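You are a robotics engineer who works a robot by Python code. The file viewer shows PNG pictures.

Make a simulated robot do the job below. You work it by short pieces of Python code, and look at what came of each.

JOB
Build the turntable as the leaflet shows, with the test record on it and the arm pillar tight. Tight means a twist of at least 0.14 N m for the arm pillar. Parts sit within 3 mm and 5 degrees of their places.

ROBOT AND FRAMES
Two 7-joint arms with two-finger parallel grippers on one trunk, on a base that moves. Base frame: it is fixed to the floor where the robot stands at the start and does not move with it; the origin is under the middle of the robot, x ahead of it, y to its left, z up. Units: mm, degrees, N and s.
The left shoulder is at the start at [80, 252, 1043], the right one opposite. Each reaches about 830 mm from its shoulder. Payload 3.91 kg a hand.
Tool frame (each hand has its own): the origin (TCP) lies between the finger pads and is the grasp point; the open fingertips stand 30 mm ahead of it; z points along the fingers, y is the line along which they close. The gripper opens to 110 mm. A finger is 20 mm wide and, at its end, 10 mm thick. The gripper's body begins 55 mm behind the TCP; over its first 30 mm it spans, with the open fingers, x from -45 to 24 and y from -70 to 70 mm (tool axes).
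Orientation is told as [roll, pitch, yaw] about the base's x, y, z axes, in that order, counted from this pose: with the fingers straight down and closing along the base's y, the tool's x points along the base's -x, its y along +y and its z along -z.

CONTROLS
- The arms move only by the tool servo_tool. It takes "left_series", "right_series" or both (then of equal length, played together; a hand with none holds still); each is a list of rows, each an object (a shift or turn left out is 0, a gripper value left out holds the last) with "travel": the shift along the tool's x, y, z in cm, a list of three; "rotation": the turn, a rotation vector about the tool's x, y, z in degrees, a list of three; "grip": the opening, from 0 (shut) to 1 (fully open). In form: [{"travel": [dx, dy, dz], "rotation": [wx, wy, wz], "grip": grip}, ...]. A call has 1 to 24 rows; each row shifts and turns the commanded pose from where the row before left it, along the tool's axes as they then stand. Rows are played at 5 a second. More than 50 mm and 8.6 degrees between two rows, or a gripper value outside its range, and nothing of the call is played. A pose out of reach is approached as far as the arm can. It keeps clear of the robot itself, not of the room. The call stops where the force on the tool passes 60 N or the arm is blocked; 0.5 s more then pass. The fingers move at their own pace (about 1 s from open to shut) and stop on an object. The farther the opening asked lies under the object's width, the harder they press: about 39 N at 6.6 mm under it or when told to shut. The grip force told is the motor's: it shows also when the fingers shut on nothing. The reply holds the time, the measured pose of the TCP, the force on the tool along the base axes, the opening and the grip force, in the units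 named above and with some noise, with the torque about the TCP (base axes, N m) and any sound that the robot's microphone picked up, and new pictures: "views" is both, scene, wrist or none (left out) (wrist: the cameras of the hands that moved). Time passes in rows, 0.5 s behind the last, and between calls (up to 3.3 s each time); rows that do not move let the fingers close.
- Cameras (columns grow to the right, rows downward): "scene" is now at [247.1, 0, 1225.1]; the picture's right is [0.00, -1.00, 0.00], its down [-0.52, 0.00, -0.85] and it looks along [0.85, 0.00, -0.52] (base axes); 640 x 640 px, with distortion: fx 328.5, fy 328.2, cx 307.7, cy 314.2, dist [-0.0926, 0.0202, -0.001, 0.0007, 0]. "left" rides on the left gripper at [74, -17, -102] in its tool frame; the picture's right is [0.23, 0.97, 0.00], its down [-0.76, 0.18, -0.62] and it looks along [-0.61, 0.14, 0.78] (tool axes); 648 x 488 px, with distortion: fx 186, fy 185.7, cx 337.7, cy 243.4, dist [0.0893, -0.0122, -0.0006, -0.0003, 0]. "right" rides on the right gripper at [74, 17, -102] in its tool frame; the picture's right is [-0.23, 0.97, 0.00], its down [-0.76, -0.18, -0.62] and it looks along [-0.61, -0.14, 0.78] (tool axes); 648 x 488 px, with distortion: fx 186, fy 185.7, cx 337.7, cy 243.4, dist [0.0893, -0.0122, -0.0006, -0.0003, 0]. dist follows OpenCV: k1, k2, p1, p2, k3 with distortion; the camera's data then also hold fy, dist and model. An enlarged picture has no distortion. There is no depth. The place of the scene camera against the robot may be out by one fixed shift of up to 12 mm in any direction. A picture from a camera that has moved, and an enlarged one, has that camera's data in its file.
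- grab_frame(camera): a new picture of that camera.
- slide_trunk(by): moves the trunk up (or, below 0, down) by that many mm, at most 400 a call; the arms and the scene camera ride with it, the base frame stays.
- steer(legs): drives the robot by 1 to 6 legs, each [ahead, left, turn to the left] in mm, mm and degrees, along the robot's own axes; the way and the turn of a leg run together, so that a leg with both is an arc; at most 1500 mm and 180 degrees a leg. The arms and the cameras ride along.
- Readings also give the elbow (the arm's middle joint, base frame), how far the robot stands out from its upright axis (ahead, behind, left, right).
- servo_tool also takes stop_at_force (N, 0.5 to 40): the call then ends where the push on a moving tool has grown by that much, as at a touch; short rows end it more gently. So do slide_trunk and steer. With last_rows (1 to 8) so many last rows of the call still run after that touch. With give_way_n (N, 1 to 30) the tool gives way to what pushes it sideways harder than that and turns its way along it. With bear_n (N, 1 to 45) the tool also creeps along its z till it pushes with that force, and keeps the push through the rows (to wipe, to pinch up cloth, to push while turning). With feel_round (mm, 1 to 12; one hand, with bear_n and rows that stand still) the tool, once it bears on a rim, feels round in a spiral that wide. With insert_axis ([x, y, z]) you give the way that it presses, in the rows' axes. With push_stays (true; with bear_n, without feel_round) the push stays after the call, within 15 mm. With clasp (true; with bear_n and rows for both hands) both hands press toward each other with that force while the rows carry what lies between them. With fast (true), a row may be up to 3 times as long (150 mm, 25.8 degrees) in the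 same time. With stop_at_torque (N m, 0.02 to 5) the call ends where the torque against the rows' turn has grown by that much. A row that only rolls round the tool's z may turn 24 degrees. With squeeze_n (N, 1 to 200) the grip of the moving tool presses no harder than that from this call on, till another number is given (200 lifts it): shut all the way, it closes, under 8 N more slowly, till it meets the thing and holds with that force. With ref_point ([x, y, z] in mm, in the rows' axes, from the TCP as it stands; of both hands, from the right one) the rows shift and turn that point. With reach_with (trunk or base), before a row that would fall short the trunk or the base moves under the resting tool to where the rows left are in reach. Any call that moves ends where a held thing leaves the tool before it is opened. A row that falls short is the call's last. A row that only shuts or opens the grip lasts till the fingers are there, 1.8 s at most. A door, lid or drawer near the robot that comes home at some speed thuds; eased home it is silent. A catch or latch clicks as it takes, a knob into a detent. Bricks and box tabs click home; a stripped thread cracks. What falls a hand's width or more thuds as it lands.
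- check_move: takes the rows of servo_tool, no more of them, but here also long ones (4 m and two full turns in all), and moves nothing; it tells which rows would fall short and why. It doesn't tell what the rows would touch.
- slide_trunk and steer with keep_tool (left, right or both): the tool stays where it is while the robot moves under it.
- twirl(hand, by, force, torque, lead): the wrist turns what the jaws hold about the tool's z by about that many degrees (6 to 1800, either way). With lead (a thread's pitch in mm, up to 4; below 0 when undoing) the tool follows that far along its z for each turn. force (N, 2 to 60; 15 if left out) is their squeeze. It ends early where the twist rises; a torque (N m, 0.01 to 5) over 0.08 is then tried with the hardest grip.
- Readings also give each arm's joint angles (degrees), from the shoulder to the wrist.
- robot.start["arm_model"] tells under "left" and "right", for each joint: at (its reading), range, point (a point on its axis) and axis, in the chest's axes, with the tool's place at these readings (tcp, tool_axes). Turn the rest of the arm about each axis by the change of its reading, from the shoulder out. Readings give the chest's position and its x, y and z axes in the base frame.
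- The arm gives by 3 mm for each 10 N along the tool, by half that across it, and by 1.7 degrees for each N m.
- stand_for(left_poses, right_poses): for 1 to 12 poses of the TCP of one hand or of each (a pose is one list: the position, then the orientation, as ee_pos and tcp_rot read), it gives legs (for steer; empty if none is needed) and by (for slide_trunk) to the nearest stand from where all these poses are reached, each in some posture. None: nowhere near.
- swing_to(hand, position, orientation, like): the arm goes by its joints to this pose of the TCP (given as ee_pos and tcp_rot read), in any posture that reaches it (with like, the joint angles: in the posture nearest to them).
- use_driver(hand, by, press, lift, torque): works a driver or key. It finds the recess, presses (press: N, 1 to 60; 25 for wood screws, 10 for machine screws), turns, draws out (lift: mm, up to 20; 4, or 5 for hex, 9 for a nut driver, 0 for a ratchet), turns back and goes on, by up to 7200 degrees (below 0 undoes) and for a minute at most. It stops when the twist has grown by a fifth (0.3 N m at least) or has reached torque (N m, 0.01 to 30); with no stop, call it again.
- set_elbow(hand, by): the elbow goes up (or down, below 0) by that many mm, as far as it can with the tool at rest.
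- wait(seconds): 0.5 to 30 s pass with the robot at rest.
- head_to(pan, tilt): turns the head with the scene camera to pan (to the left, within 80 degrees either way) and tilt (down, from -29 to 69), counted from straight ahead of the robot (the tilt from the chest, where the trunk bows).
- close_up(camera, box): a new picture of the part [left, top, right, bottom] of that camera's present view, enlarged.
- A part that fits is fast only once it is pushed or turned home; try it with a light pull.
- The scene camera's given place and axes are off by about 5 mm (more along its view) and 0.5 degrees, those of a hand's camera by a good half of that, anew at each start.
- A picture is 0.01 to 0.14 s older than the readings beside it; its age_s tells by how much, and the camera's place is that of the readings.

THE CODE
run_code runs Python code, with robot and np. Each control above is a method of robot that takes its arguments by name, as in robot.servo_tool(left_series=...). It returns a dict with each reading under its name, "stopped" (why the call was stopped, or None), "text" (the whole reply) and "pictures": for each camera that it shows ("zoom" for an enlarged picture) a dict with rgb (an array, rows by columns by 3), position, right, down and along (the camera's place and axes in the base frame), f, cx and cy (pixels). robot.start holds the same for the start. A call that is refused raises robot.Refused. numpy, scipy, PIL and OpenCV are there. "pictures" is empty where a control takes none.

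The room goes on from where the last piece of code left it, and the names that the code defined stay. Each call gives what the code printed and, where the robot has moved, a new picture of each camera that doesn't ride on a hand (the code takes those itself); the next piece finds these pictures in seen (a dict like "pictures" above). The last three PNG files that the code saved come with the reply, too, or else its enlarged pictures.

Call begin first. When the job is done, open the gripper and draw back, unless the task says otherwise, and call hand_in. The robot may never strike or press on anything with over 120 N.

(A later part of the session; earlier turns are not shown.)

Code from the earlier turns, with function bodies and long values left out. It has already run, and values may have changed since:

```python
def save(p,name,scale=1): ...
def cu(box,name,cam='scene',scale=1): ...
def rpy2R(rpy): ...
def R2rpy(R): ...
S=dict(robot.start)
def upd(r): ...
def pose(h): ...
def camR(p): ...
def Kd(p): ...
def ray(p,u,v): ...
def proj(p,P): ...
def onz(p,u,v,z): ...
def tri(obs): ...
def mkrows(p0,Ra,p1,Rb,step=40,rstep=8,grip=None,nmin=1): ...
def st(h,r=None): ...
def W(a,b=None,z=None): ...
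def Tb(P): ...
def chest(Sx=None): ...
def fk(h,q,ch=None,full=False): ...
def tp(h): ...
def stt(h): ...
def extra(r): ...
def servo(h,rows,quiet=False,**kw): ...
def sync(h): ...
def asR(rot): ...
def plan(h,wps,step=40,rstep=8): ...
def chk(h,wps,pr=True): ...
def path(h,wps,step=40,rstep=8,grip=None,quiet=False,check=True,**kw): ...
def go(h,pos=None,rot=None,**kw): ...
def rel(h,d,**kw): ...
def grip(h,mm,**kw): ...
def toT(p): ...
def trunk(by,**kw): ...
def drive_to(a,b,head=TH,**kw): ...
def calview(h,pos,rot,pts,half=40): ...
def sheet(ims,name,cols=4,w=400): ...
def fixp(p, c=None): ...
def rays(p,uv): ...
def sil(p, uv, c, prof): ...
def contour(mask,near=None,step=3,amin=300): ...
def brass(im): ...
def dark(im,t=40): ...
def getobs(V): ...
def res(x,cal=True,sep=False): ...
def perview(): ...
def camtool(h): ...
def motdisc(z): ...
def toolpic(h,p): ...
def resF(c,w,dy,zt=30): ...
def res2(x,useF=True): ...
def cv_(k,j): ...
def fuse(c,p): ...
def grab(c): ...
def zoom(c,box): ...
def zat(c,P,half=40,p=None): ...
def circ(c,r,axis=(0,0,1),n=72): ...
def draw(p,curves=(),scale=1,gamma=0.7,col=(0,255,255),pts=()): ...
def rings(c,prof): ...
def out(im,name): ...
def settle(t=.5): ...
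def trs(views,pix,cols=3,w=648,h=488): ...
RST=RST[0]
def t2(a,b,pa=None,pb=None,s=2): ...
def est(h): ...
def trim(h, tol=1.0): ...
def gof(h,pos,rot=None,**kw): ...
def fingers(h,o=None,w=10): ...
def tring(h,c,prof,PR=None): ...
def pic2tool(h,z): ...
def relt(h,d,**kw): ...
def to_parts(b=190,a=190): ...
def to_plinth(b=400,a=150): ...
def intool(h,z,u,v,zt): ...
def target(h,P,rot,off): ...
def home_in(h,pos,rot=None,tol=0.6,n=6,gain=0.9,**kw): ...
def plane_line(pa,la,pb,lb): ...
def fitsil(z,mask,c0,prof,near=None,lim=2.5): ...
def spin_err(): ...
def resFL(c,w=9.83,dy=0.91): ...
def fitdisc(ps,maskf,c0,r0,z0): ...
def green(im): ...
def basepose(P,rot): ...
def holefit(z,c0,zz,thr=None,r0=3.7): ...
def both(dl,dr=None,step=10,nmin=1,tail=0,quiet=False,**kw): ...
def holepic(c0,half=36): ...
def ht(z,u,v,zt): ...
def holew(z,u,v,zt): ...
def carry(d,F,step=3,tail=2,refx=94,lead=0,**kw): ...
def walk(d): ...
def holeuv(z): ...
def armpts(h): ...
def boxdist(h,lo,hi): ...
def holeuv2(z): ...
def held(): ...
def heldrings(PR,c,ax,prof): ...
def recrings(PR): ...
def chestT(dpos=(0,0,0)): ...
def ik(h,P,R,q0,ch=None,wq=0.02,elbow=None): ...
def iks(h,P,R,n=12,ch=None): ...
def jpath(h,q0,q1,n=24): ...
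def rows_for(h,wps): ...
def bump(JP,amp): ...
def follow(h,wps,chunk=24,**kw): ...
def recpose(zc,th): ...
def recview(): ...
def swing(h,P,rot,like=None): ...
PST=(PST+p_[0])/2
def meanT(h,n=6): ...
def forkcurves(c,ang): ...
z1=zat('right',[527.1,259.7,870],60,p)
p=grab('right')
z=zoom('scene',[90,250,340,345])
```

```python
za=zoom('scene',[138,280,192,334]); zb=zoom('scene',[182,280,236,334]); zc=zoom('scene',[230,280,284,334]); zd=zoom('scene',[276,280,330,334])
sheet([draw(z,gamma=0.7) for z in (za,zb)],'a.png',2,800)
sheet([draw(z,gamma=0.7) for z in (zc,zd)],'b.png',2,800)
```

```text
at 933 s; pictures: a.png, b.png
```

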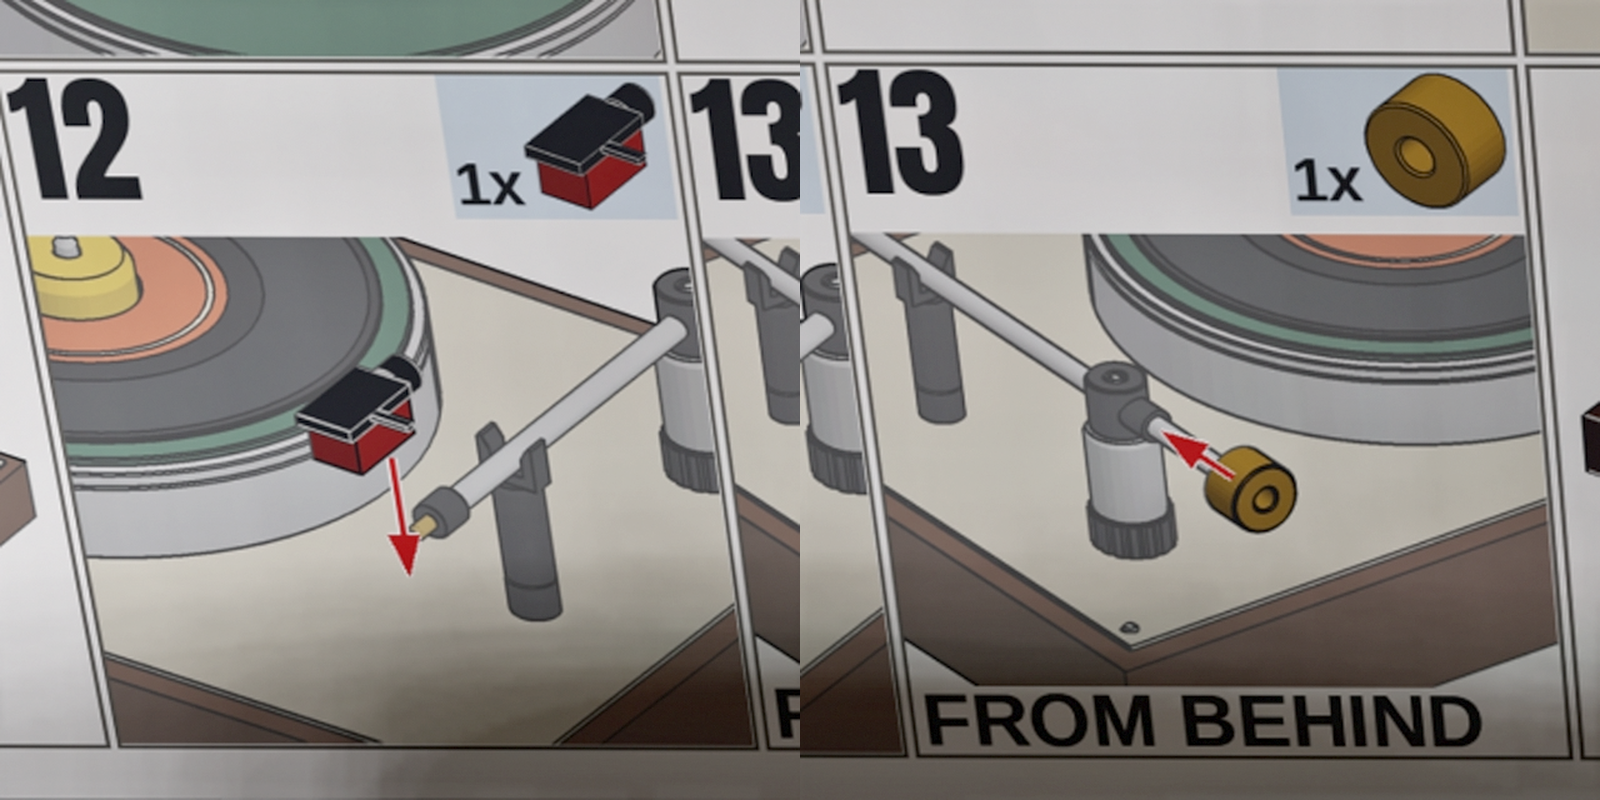

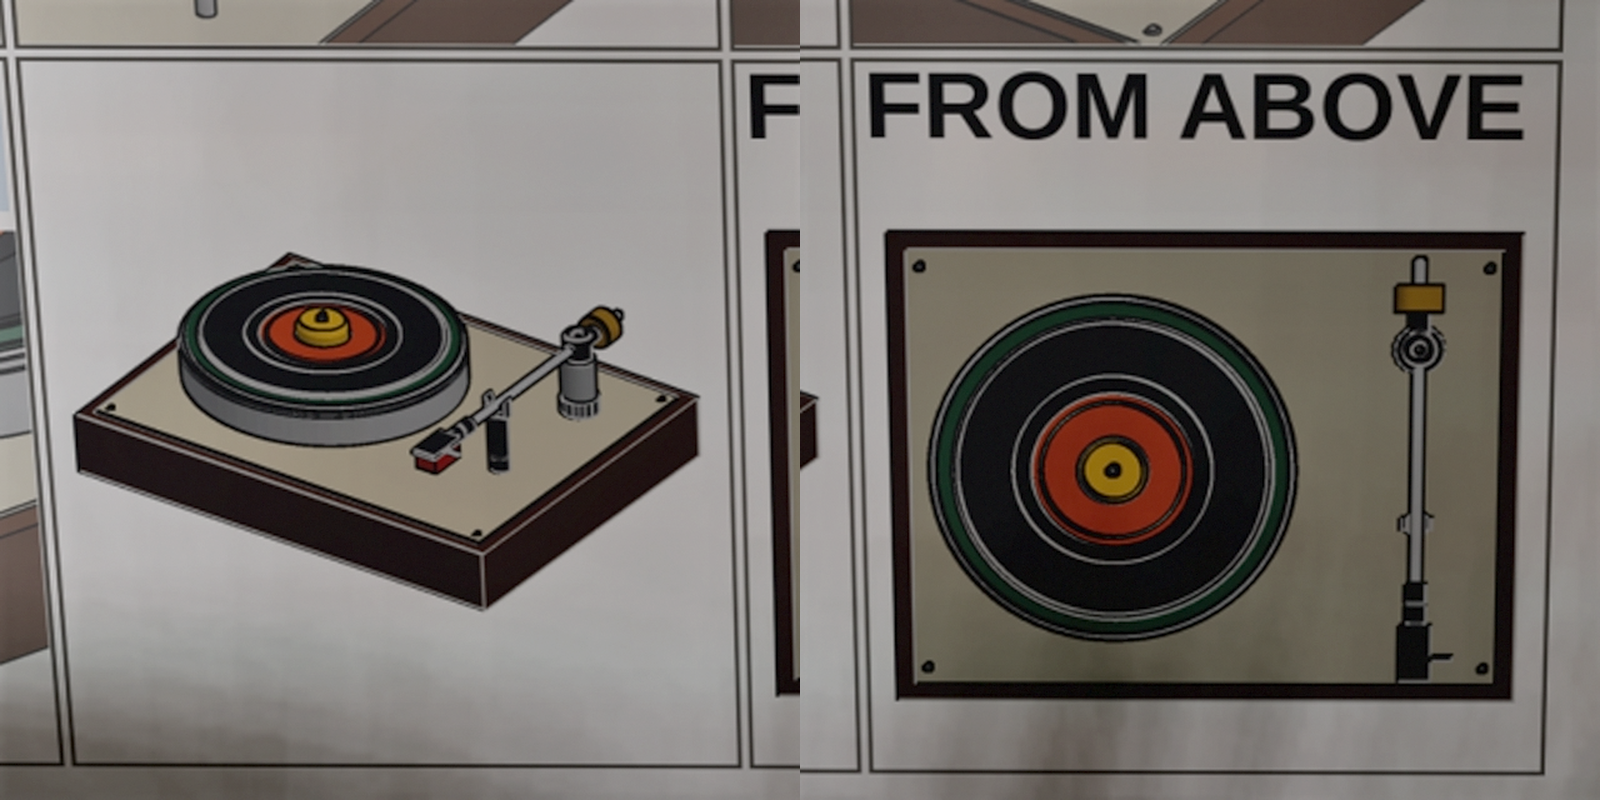

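```python
V=[]
go('right',[820,-110,900],[0,0,-90]); settle()
p=grab('right'); V.append(zat('right',[839,-105,808],60,p)); 
go('right',[865,-150,880],[0,0,-90]); settle()
p=grab('right'); V.append(zat('right',[839,-105,808],60,p)); 
go('right',[800,-150,880],[0,0,-90]); settle()
p=grab('right'); V.append(zat('right',[839,-105,808],60,p)); 
sheet([draw(v,[],gamma=0.6) for v in V],'a.png',3,648)
out(draw(p,[],scale=1.5),'b.png')
```

```text
right: T [ 819.38 -111.68  897.9 ] rpy [ -0.2   0.4 -90.3] F [-0.51 -0.38  0.5 ] Tq [ 0.01 -0.02 -0.01] open 27.8 gf 0.1 
right: T [ 863.76 -151.35  877.7 ] rpy [ -0.1   0.2 -90.6] F [-0.7  -0.13  0.  ] Tq [-0.   -0.02  0.02] open 27.8 gf 0.1 
right: T [ 796.59 -152.31  878.8 ] rpy [  0.1   0.1 -90.5] F [0.95 0.   0.1 ] Tq [0.02 0.04 0.01] open 27.8 gf 0.0
at 938 s; pictures: scene, a.png, b.png
```

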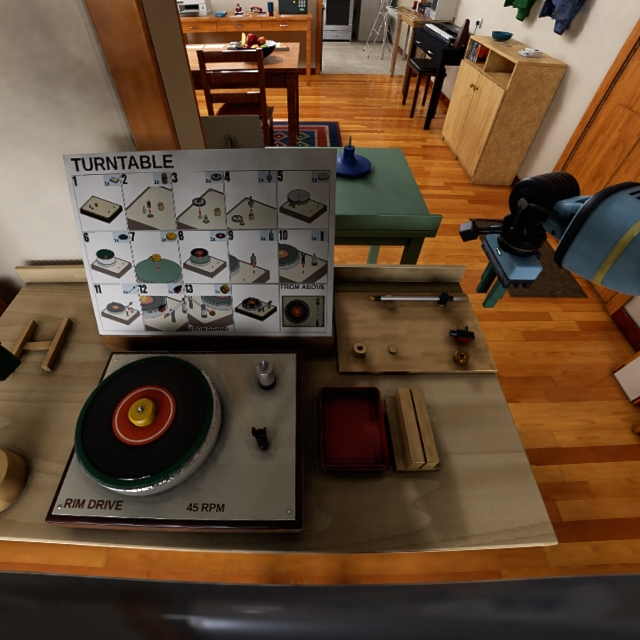

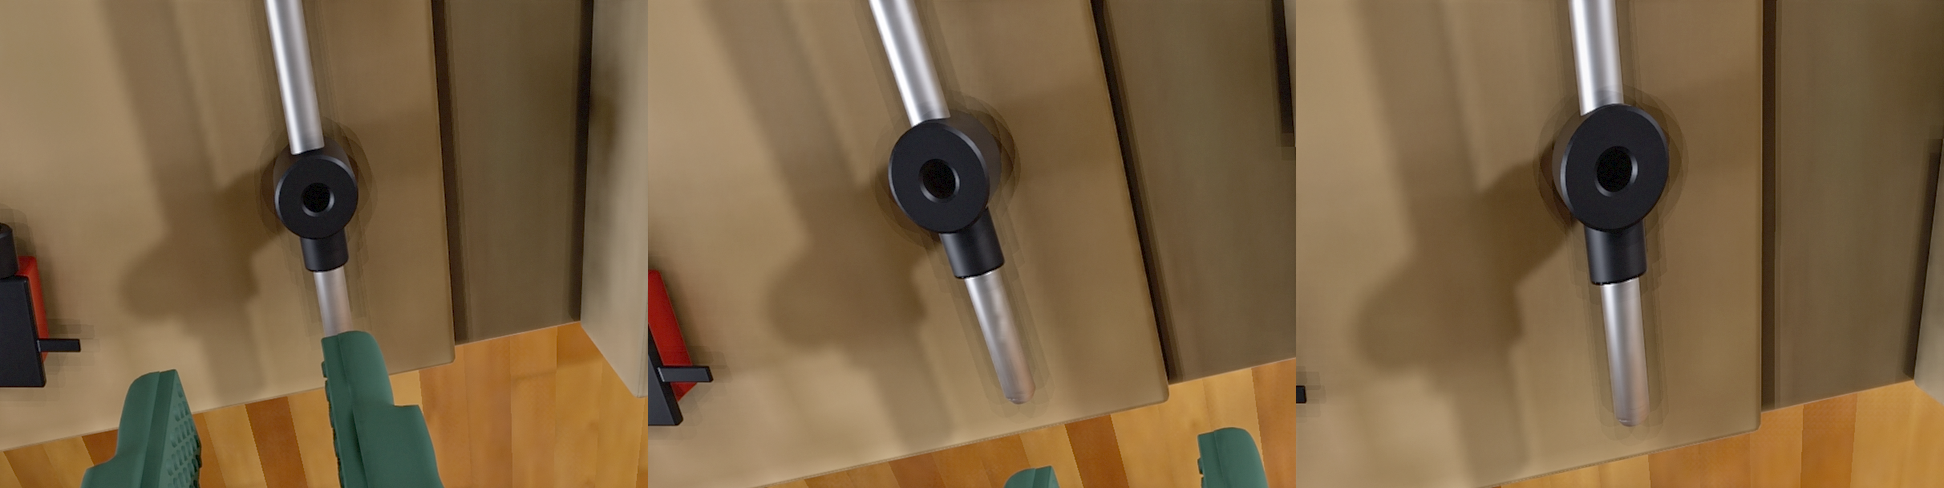

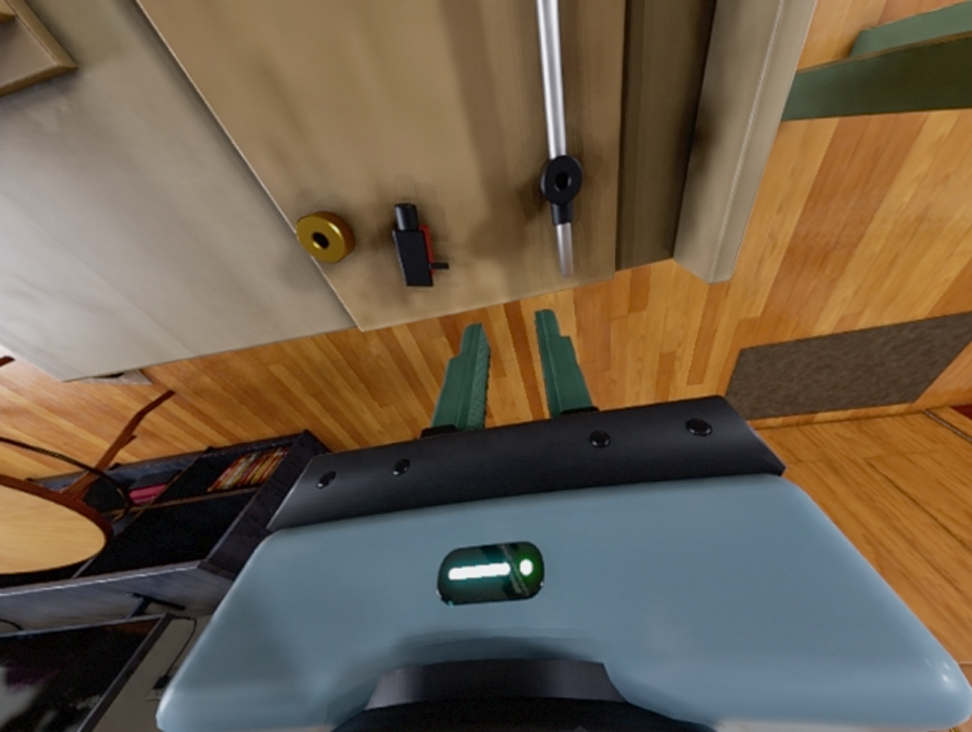

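```python
HUB,e=trs(V,[(317,197),(938.5,178),(1615,169)]); print(HUB,e)
for v,(u,y) in zip(V,[(317,197),(938.5,178),(1615,169)]): print(onz(v,u%648,y,HUB[2]))
print('stub end',tri([(V[1],1019-648,400),(V[2],1632-1296,422)]))
print('sleeve end',trs(V,[(327,268),(980,271),(1619,279)]))
V2=[]
go('right',[800,-30,880],[0,0,-90]); settle()
p=grab('right'); V2.append(zat('right',[839,40,805],70,p)); 
go('right',[870,-30,880],[0,0,-90]); settle()
p=grab('right'); V2.append(zat('right',[839,40,805],70,p)); 
go('right',[850,30,880],[0,0,-90]); settle()
p=grab('right'); V2.append(zat('right',[839,40,805],70,p)); 
sheet([draw(v,[],gamma=0.6) for v in V2],'a.png',3,648)
zs=zoom('scene',[360,270,480,330]); out(draw(zs,[],scale=1.6),'b.png')
```

```text
[838.13 -92.83 812.51] [0.25 0.18 0.22]
[838.32 -93.01 812.51]
[838.16 -92.65 812.51]
[837.91 -92.85 812.51]
stub end (array([ 836.96, -145.23,  804.68]), array([0.03, 0.03]))
sleeve end (array([ 837.77, -114.01,  804.48]), array([0.64, 0.53, 0.33]))
right: T [799.24 -29.74 880.8 ] rpy [  0.    0.1 -90.5] F [ 0.63  0.32 -0.2 ] Tq [ 0.01 -0.01  0.02] open 27.8 gf 0.1 
right: T [868.81 -32.82 879.2 ] rpy [ -0.1   0.3 -90.5] F [-0.06 -0.13 -0.5 ] Tq [-0.05  0.02  0.  ] open 27.8 gf 0.1 
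right: T [850.27  28.89 878.3 ] rpy [  0.    0.  -90.4] F [-0.51 -0.06  0.2 ] Tq [-0.01  0.01  0.01] open 27.8 gf 0.0
at 942 s; pictures: scene, a.png, b.png
```

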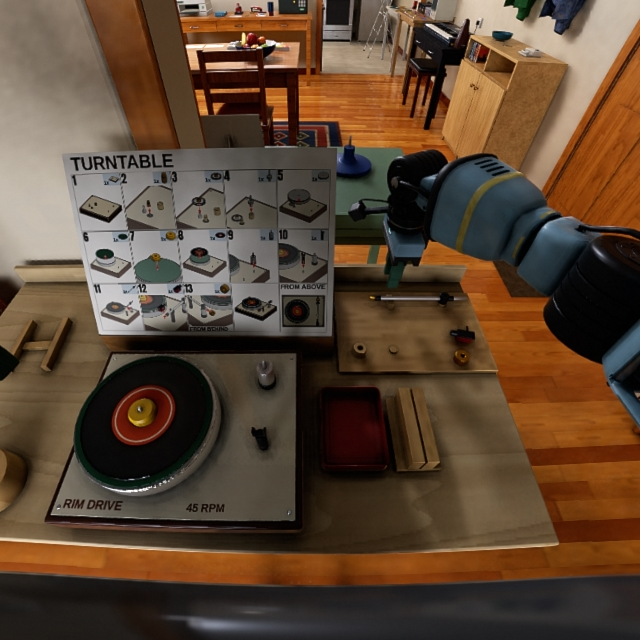

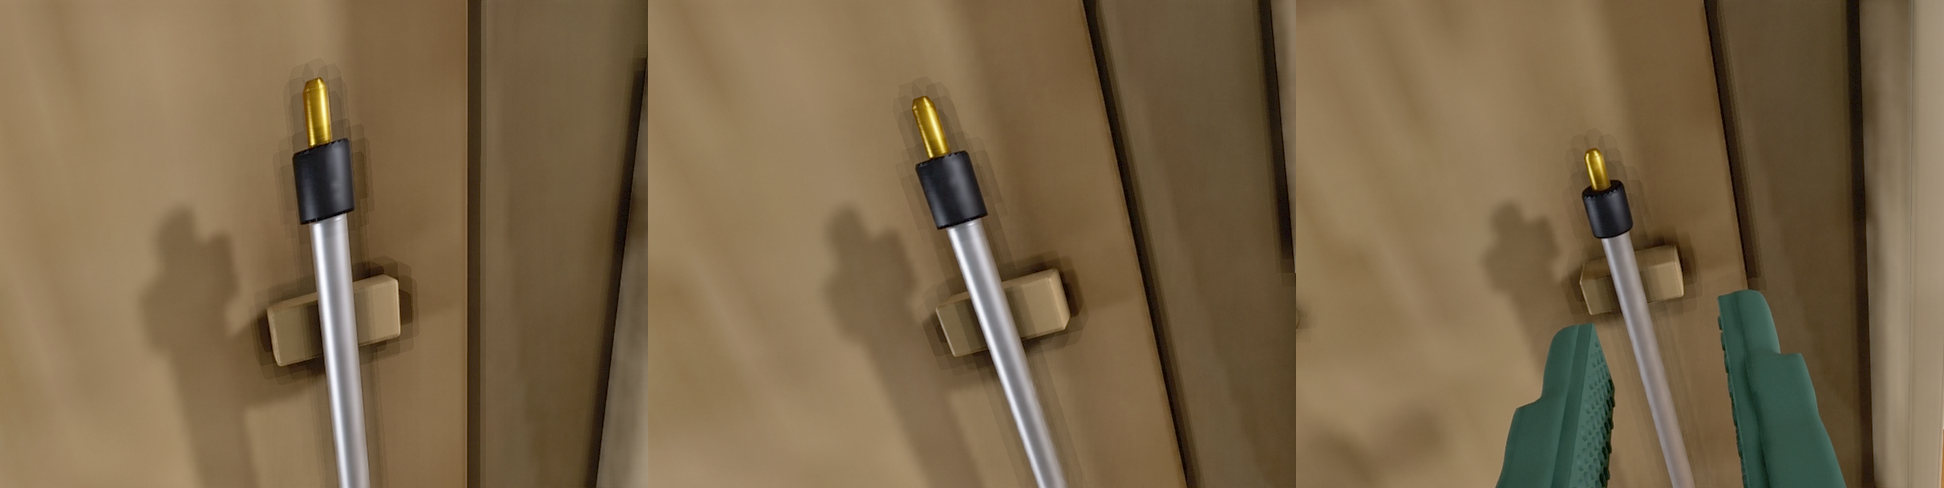

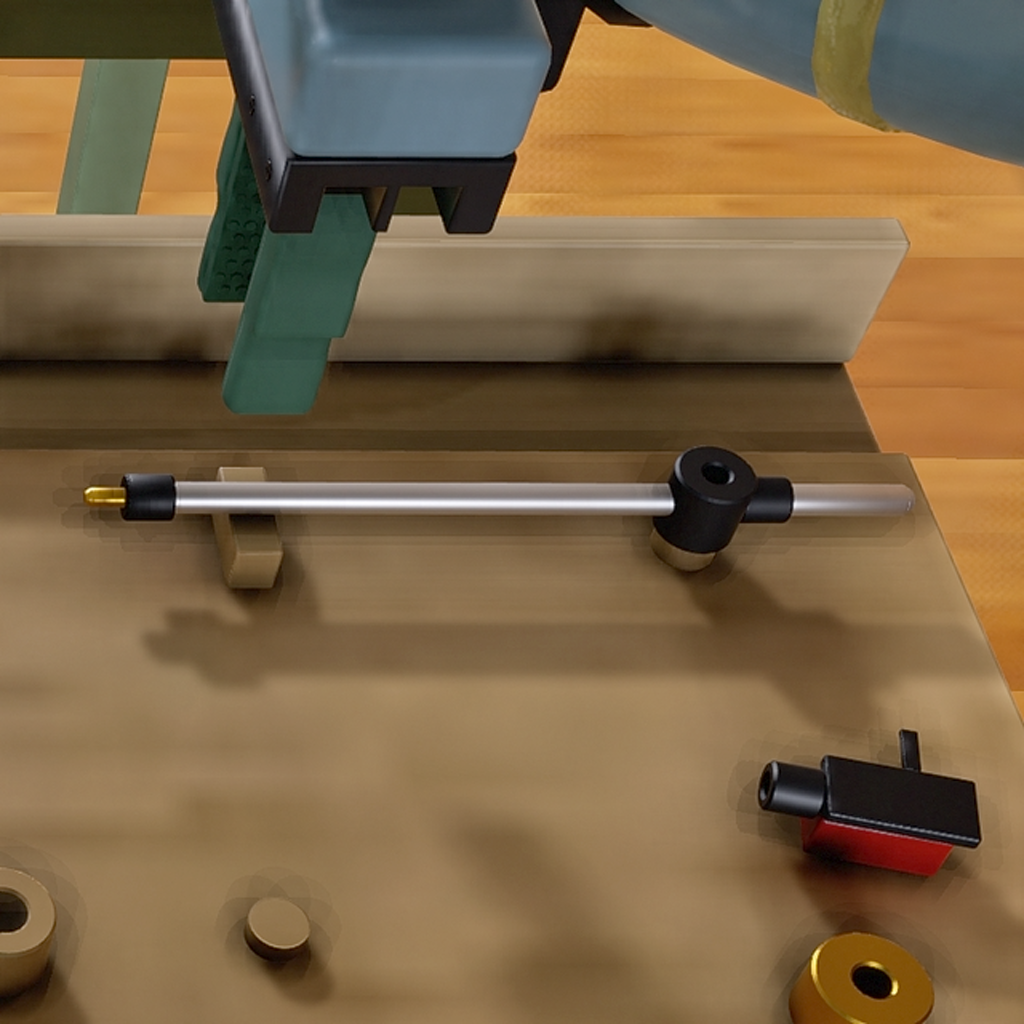

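```python
PT,e=trs(V2,[(315,78),(921,97),(1593,150)]); print('plug tip',PT,e)
print('collar front',trs(V2,[(320,146),(942,157),(1601,187)]))
print('collar back',trs(V2,[(328,217),(961,221),(1611,231)]))
d=PT-np.array([836.96,-145.23,804.68]); print(np.degrees(np.arctan2(d[1],d[0])),d)
dA=np.array([d[0],d[1],0]);dA/=np.linalg.norm(dA)
def armmodel(H,dA,up=np.array([0,0,1.])):
    # H: hub centre at tube height
    C=[]
    n=np.cross(up,dA)
    for s,r in [(156.5,1.5),(145,2.5),(145,6),(131,6),(131,4),(60,4),(10,4),(-21,5.5),(-21,4),(-52,3)]: C.append(circ(H+dA*s,r,dA))
    C+= [circ(H+up*8,10,up),circ(H+up*8,3.2,up),circ(H-up*12,10,up)]
    return C
H0=np.array([838.1,-92.83,804.6])
sheet([draw(v,armmodel(H0,dA),gamma=0.6) for v in V+V2],'a.png',3,648)
```

```text
plug tip [839.49  64.27 805.73] [0.37 0.53 0.29]
collar front (array([839.03,  54.19, 804.72]), array([0.45, 0.49, 0.56]))
collar back (array([838.8 ,  42.48, 806.97]), array([0.44, 0.4 , 0.65]))
89.30844843002734 [  2.53 209.5    1.05]
at 942 s; pictures: a.png
```

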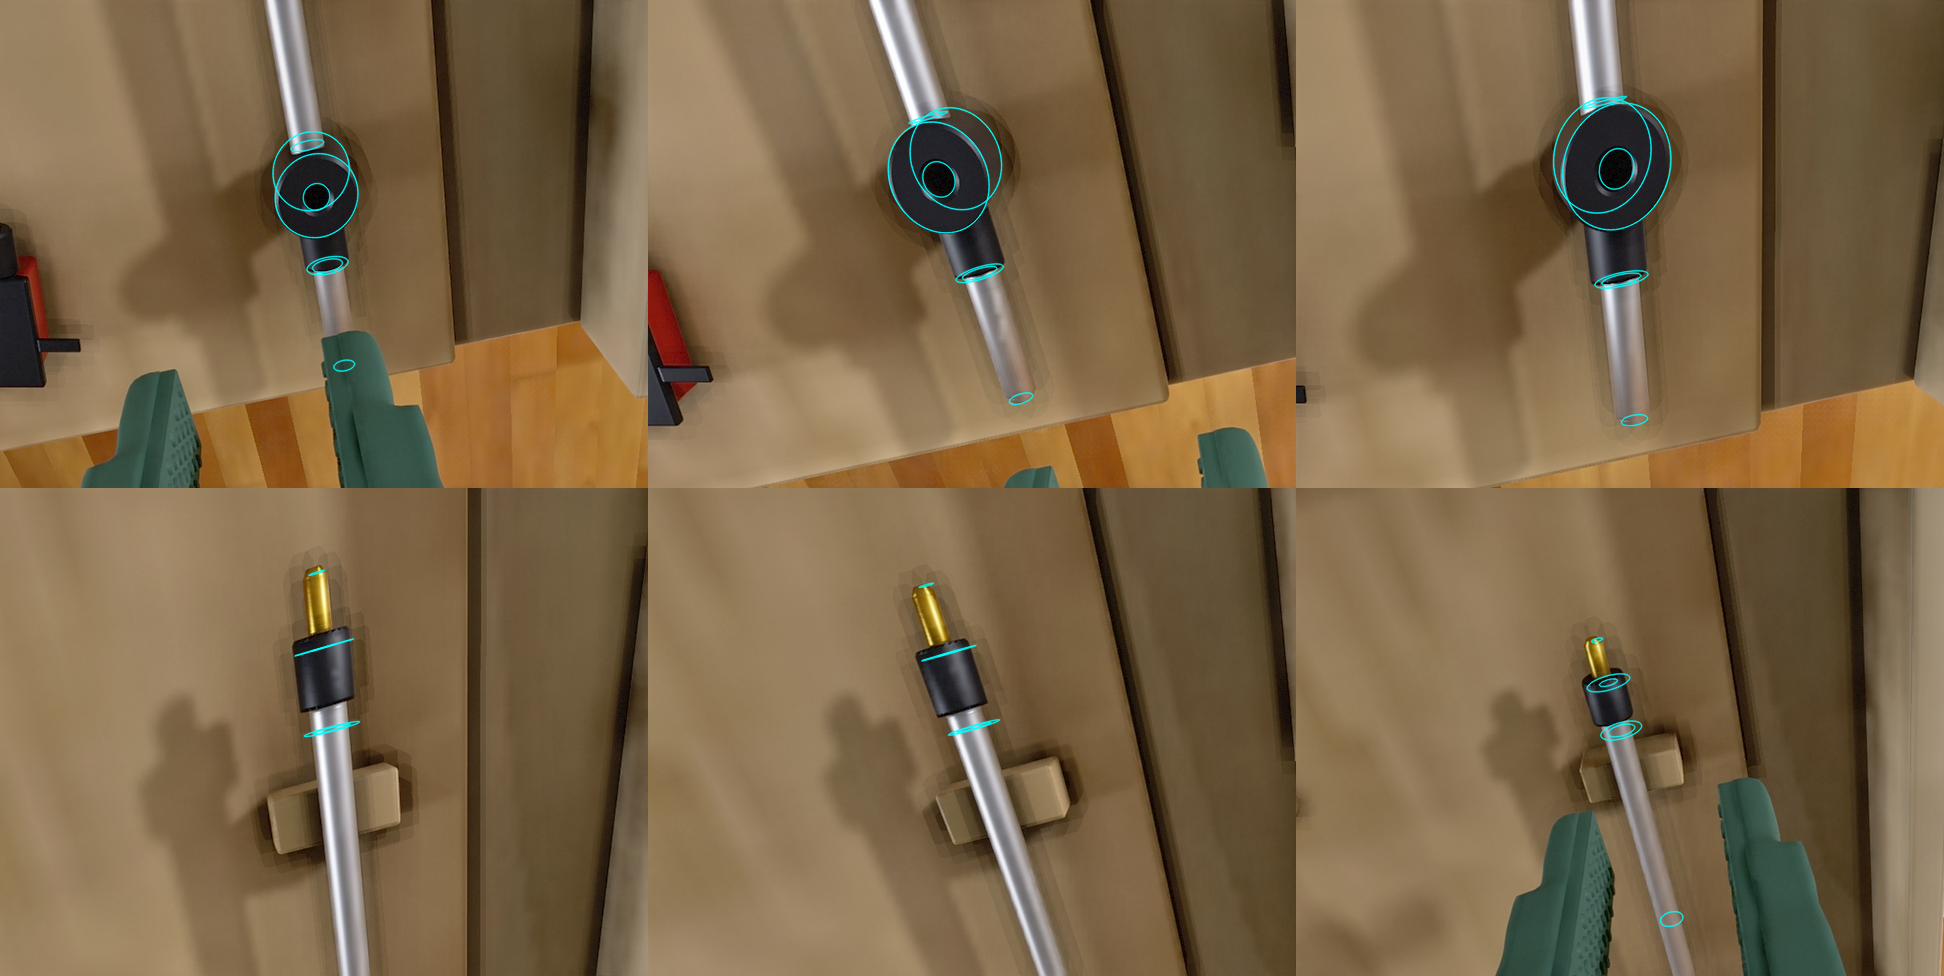

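```python
def armmodel(H,dA,up=np.array([0,0,1.])):
    C=[]
    for s,r in [(157,1.5),(147,2.5),(147,6),(135,6),(135,4),(60,4),(10,4),(-21,5.5),(-21,4),(-52,3)]: C.append(circ(H+dA*s,r,dA))
    C+= [circ(H+up*8,10,up),circ(H+up*8,3.2,up),circ(H-up*12,10,up)]
    return C
dA=np.array([np.cos(np.radians(89.45)),np.sin(np.radians(89.45)),0])
GA=[0,0,-90.55]
go('right',[838.1,-92.8,865],GA,grip=36/110); settle()
home_in('right',[838.1,-92.8,850],GA,tol=0.5)
rel('right',[0,0,-23],step=4,stop_at_force=5); settle()
home_in('right',[838.1,-92.8,827],GA,tol=0.4)
p=grab('right'); z=zat('right',H0,50,p)
zs=zoom('scene',[410,265,480,325])
sheet([draw(z,armmodel(H0,dA),gamma=0.6),draw(zs)],'a.png',2,800)
```

```text
right: T [835.8  -96.16 866.1 ] rpy [  0.1   0.3 -90.9] F [-0.98 -1.17  0.4 ] Tq [-0.04 -0.   -0.01] open 35.4 gf 0.2 
home_in 5 err [ 0.27 -0.18 -0.06] [  0.03  -0.3  -90.89]
right: T [839.44 -91.89 826.4 ] rpy [  0.   -0.3 -90.9] F [0.03 0.22 1.2 ] Tq [ 0.   -0.01  0.  ] open 35.4 gf 0.1 
home_in 5 err [ 0.15 -0.15 -0.16] [  0.1    0.23 -90.29]
at 958 s; pictures: scene, a.png
```

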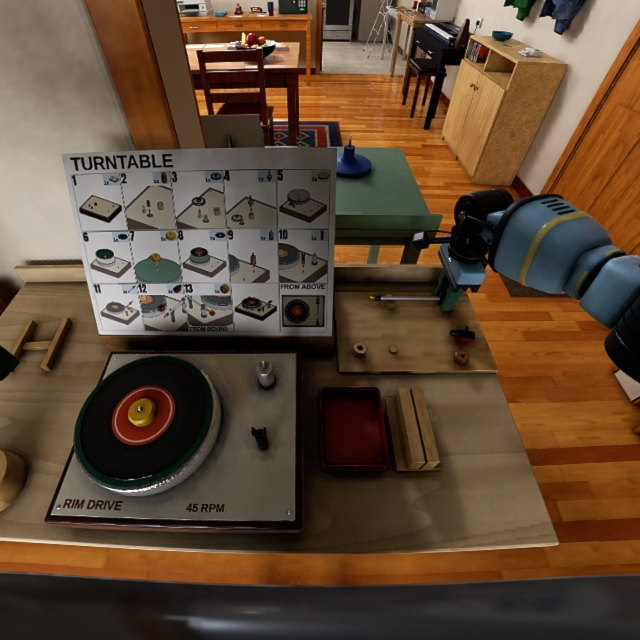

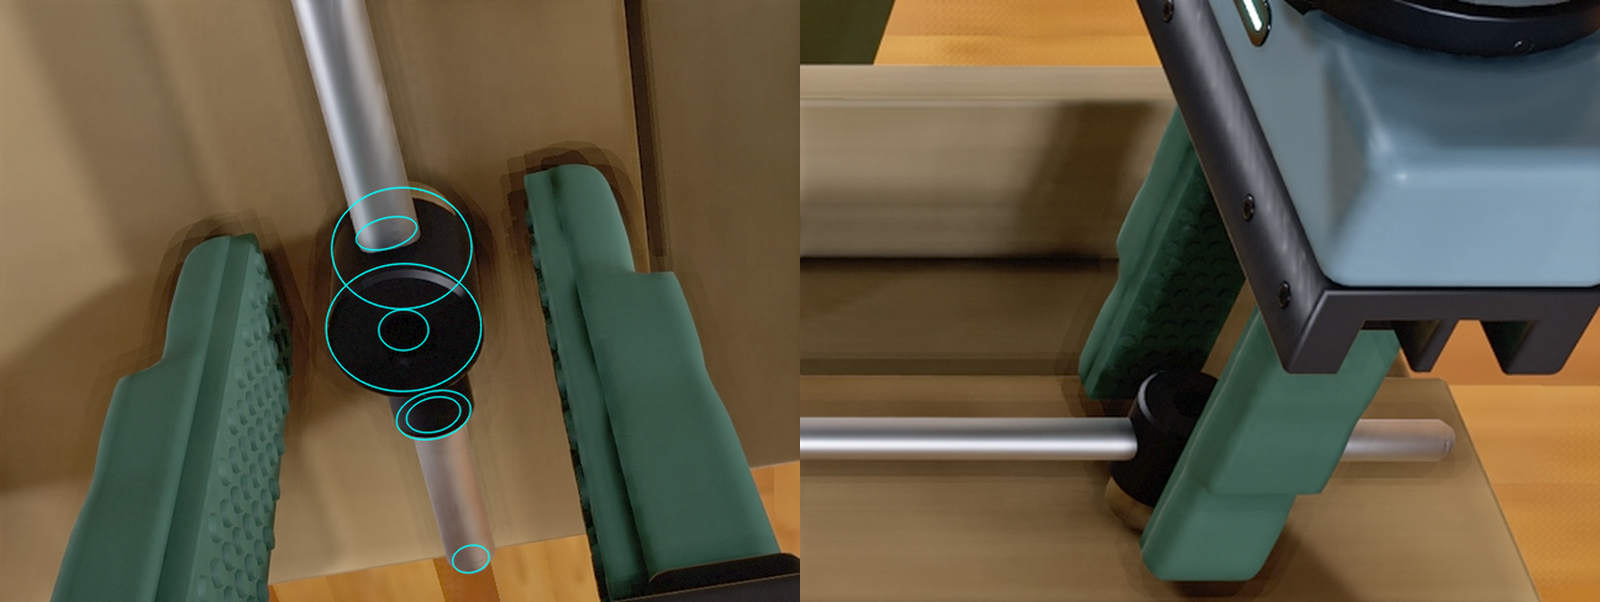

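```python
grip('right',0,squeeze_n=35); settle(); stt('right')
PRg=est('right'); print(PRg[0],R2rpy(PRg[1]))
rel('right',[0,0,8],step=2); rel('right',[0,0,52],step=12); settle()
Rg=asR(GA)
HT=np.array([0,0,827-804.6]); dT=Rg.T@dA; upT=Rg.T@np.array([0,0,1.])
print(HT,dT,upT)
def armheld(PR,HT,dT,upT): return armmodel(PR[0]+PR[1]@HT,PR[1]@dT,PR[1]@upT)
p=grab('right'); PR=est('right')
z1=zat('right',PR[0]+PR[1]@HT,40,p); z2=zat('right',PR[0]+PR[1]@(HT+dT*140),60,p)
sheet([draw(z,armheld(pic2tool('right',z),HT,dT,upT),gamma=0.6) for z in (z1,z2)],'a.png',2,900)
```

```text
right: T [837.41 -93.1  826.9 ] rpy [  0.    0.2 -90.3] F [-0.25  0.13  0.2 ] Tq [-0.03  0.02  0.01] open 18.8 gf 34.7 
right: T [837.41 -93.1  826.9 ] rpy [  0.1   0.2 -90.3] F [-0.25 -0.19  0.3 ] Tq [ 0.    0.   -0.02] open 18.8 gf 34.4 
[838.23 -92.9  826.89] [  0.1    0.23 -90.29]
right: T [838.27 -92.81 835.1 ] rpy [  0.2   0.1 -90.3] F [ 0.47 -0.47 -0.4 ] Tq [-0.03 -0.04  0.  ] open 18.8 gf 33.8 
right: T [836.66 -93.35 886.3 ] rpy [ -0.    0.2 -90.4] F [ 0.03  0.54 -0.1 ] Tq [-0.02  0.02  0.  ] open 18.8 gf 34.7 
[ 0.   0.  22.4] [1. 0. 0.] [ 0.  0. -1.]
at 962 s; pictures: scene, a.png
```

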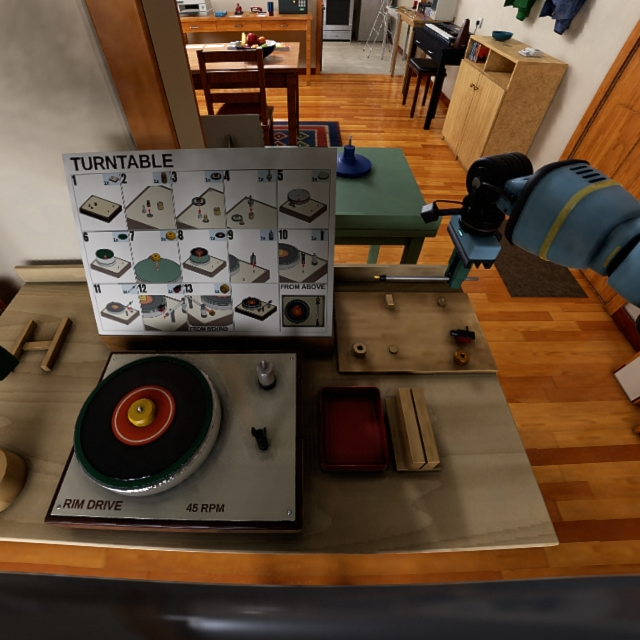

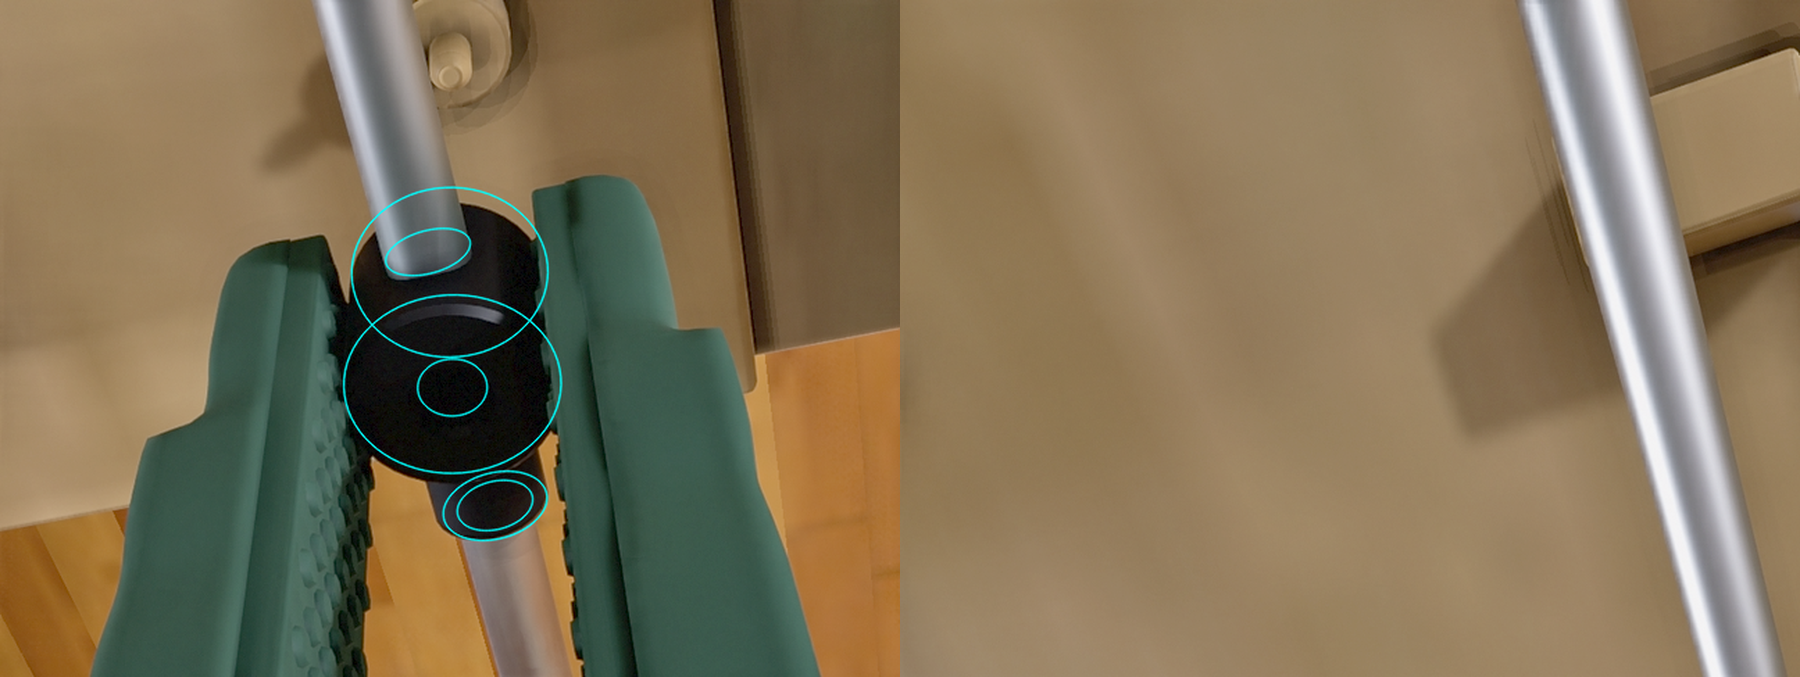

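```python
HT=np.array([-0.6,0,22.0])
path('right',[([837,-93,960],GA),([720,-70,990],[0,0,-60]),([640,-20,990],[0,0,0.75]),([620,150,990],[0,0,0.75]),([626,261,975],[0,0,0.75])],step=30)
settle(); print(S['right_joint angles'],PST,RST)
p=grab('right'); PR=est('right')
z1=zat('right',[600,261,900],90,p)
out(draw(z1,armheld(pic2tool('right',z1),HT,dT,upT)+[circ([626.8,261,886],12),circ([626.8,261,906.6],2)],gamma=0.6,scale=1.5),'a.png')
pl=grab('left'); out(draw(pl,scale=1.5),'b.png')
```

```text
right: T [627.16 262.36 974.8 ] rpy [0.3 0.1 0.3] F [-0.22 -0.6  -0.6 ] Tq [-0.03  0.01  0.01] open 18.8 gf 34.3 
[111.8, 2.8, -84.1, 89.4, -93.4, 95.3, -94.9] [626.82 260.97 851.85] [527.1  259.67 851.55]
at 969 s; pictures: scene, a.png, b.png
```

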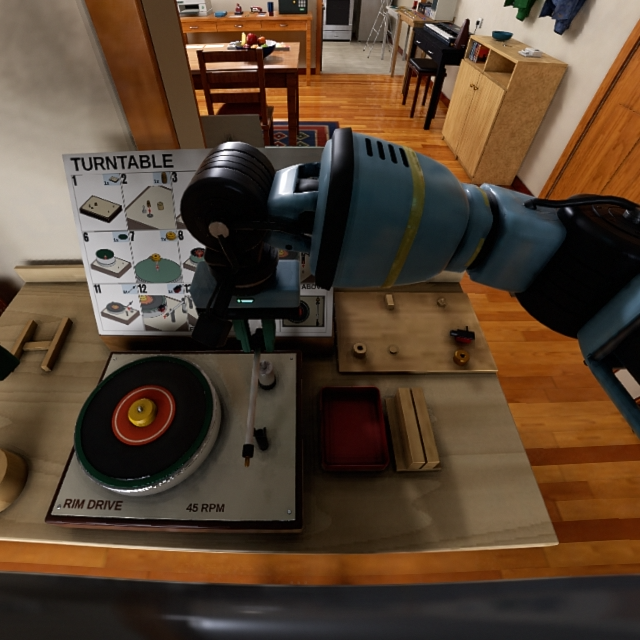

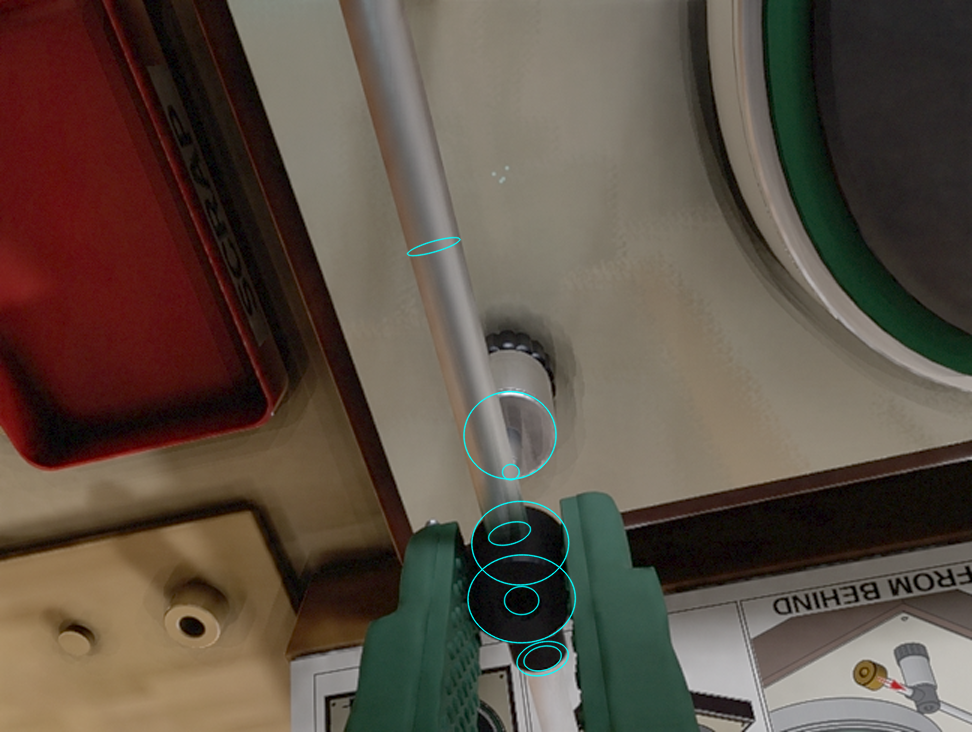

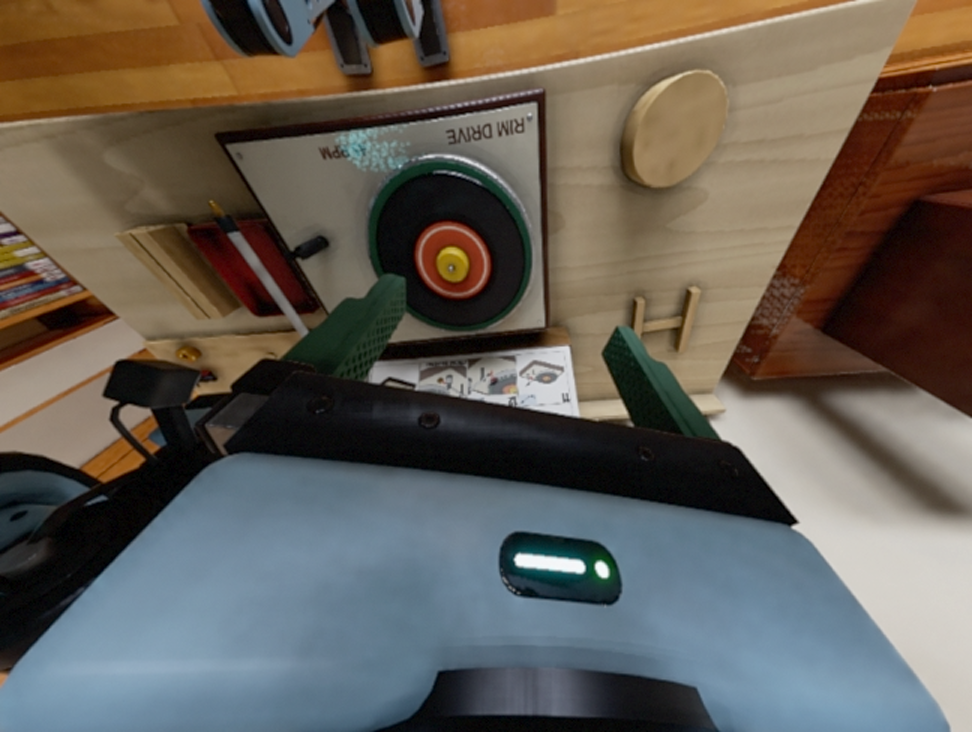

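```python
RA=[0,0,0.75]
def armT(z): return target('right',[626.82,260.97,z],RA,HT)
go('right',armT(926),RA,step=10); settle()
home_in('right',armT(920),RA,tol=0.4)
p=grab('right')
z1=zat('right',[626.8,261,900],40,p); z2=zat('right',[527,260,900],40,p)
zs=zat('scene',[600,261,900],55)
ex=[circ([626.8,261,886],12),circ([527.1,259.7,902],9)]
sheet([draw(z,armheld(pic2tool('right',z),HT,dT,upT)+ex,gamma=0.6) for z in (z1,z2)],'a.png',2,900)
out(draw(zs),'b.png')
```

```text
right: T [626.06 259.04 948.1 ] rpy [0.4 0.1 0.4] F [ 0.7  -0.51 -0.8 ] Tq [-0.01  0.01  0.  ] open 18.8 gf 33.9 
home_in 5 err [-0.39  1.11  0.  ] [0.33 0.   0.92]
at 977 s; pictures: scene, a.png, b.png
```

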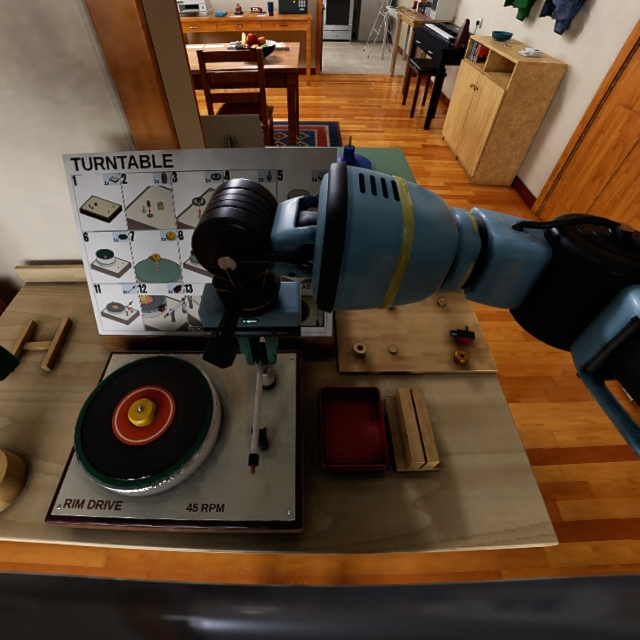

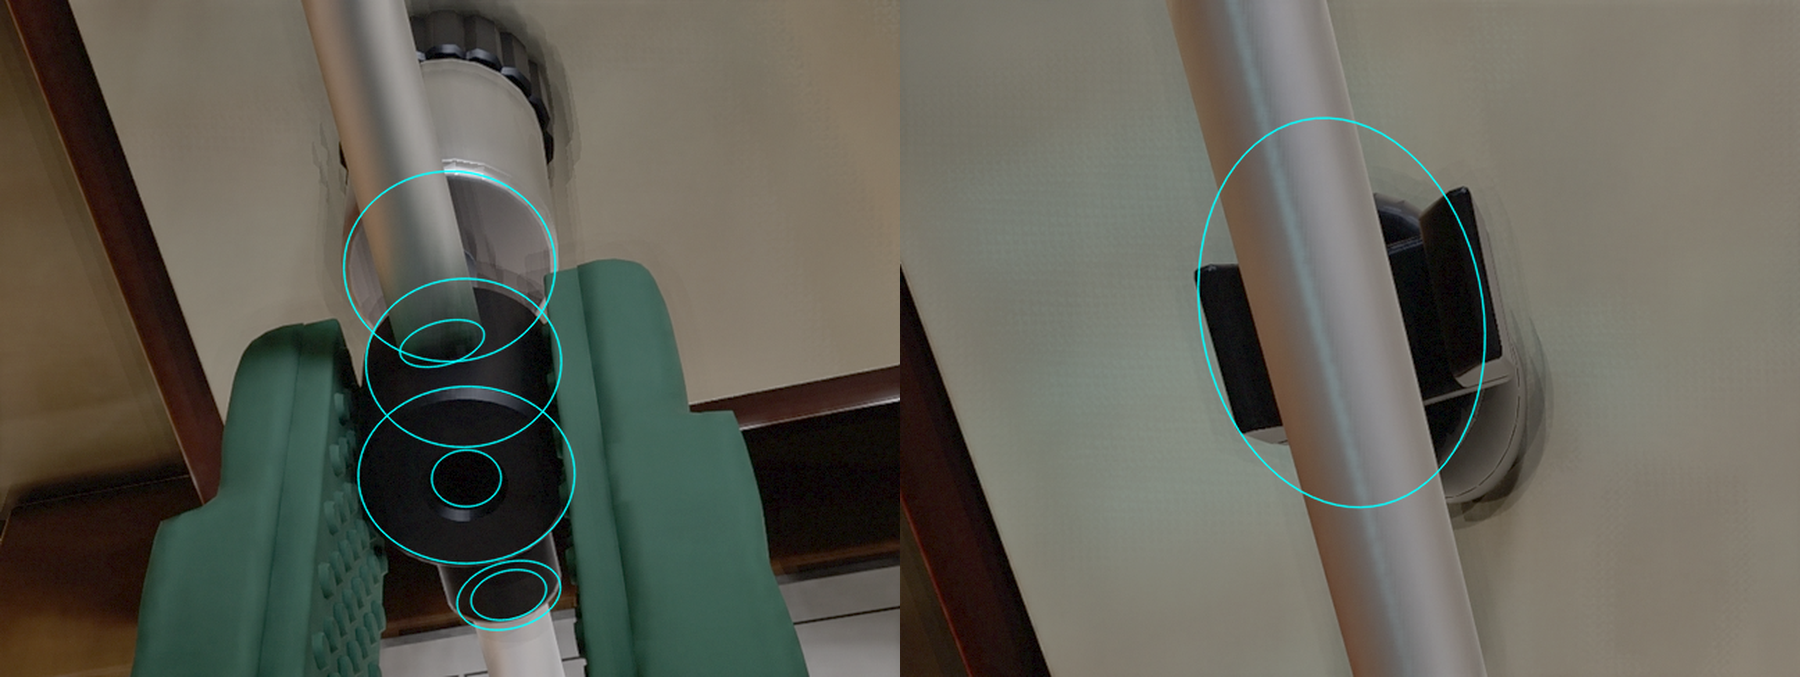

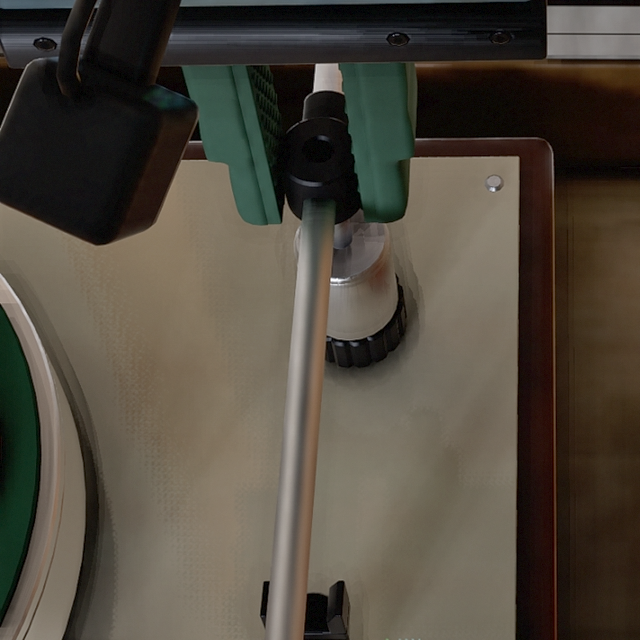

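```python
P,R=home_in('right',armT(920),RA,tol=0.4,n=5,gain=0.6)
print('hub',P+R@HT,'at fork',P+R@(HT+100*dT))
p=grab('right')
z2=zat('right',[540,260,900],60,p); PR=pic2tool('right',z2)
cs=[circ(PR[0]+PR[1]@(HT+s*dT),4,PR[1]@dT) for s in (70,80,90,100,110)]
out(draw(z2,cs,gamma=0.6,scale=1.5),'a.png')
```

```text
home_in 2 err [-0.03  0.3   0.26] [-0.17 -0.13  0.52]
hub [626.84 261.2  920.26] at fork [526.84 260.3  920.04]
at 979 s; pictures: scene, a.png
```

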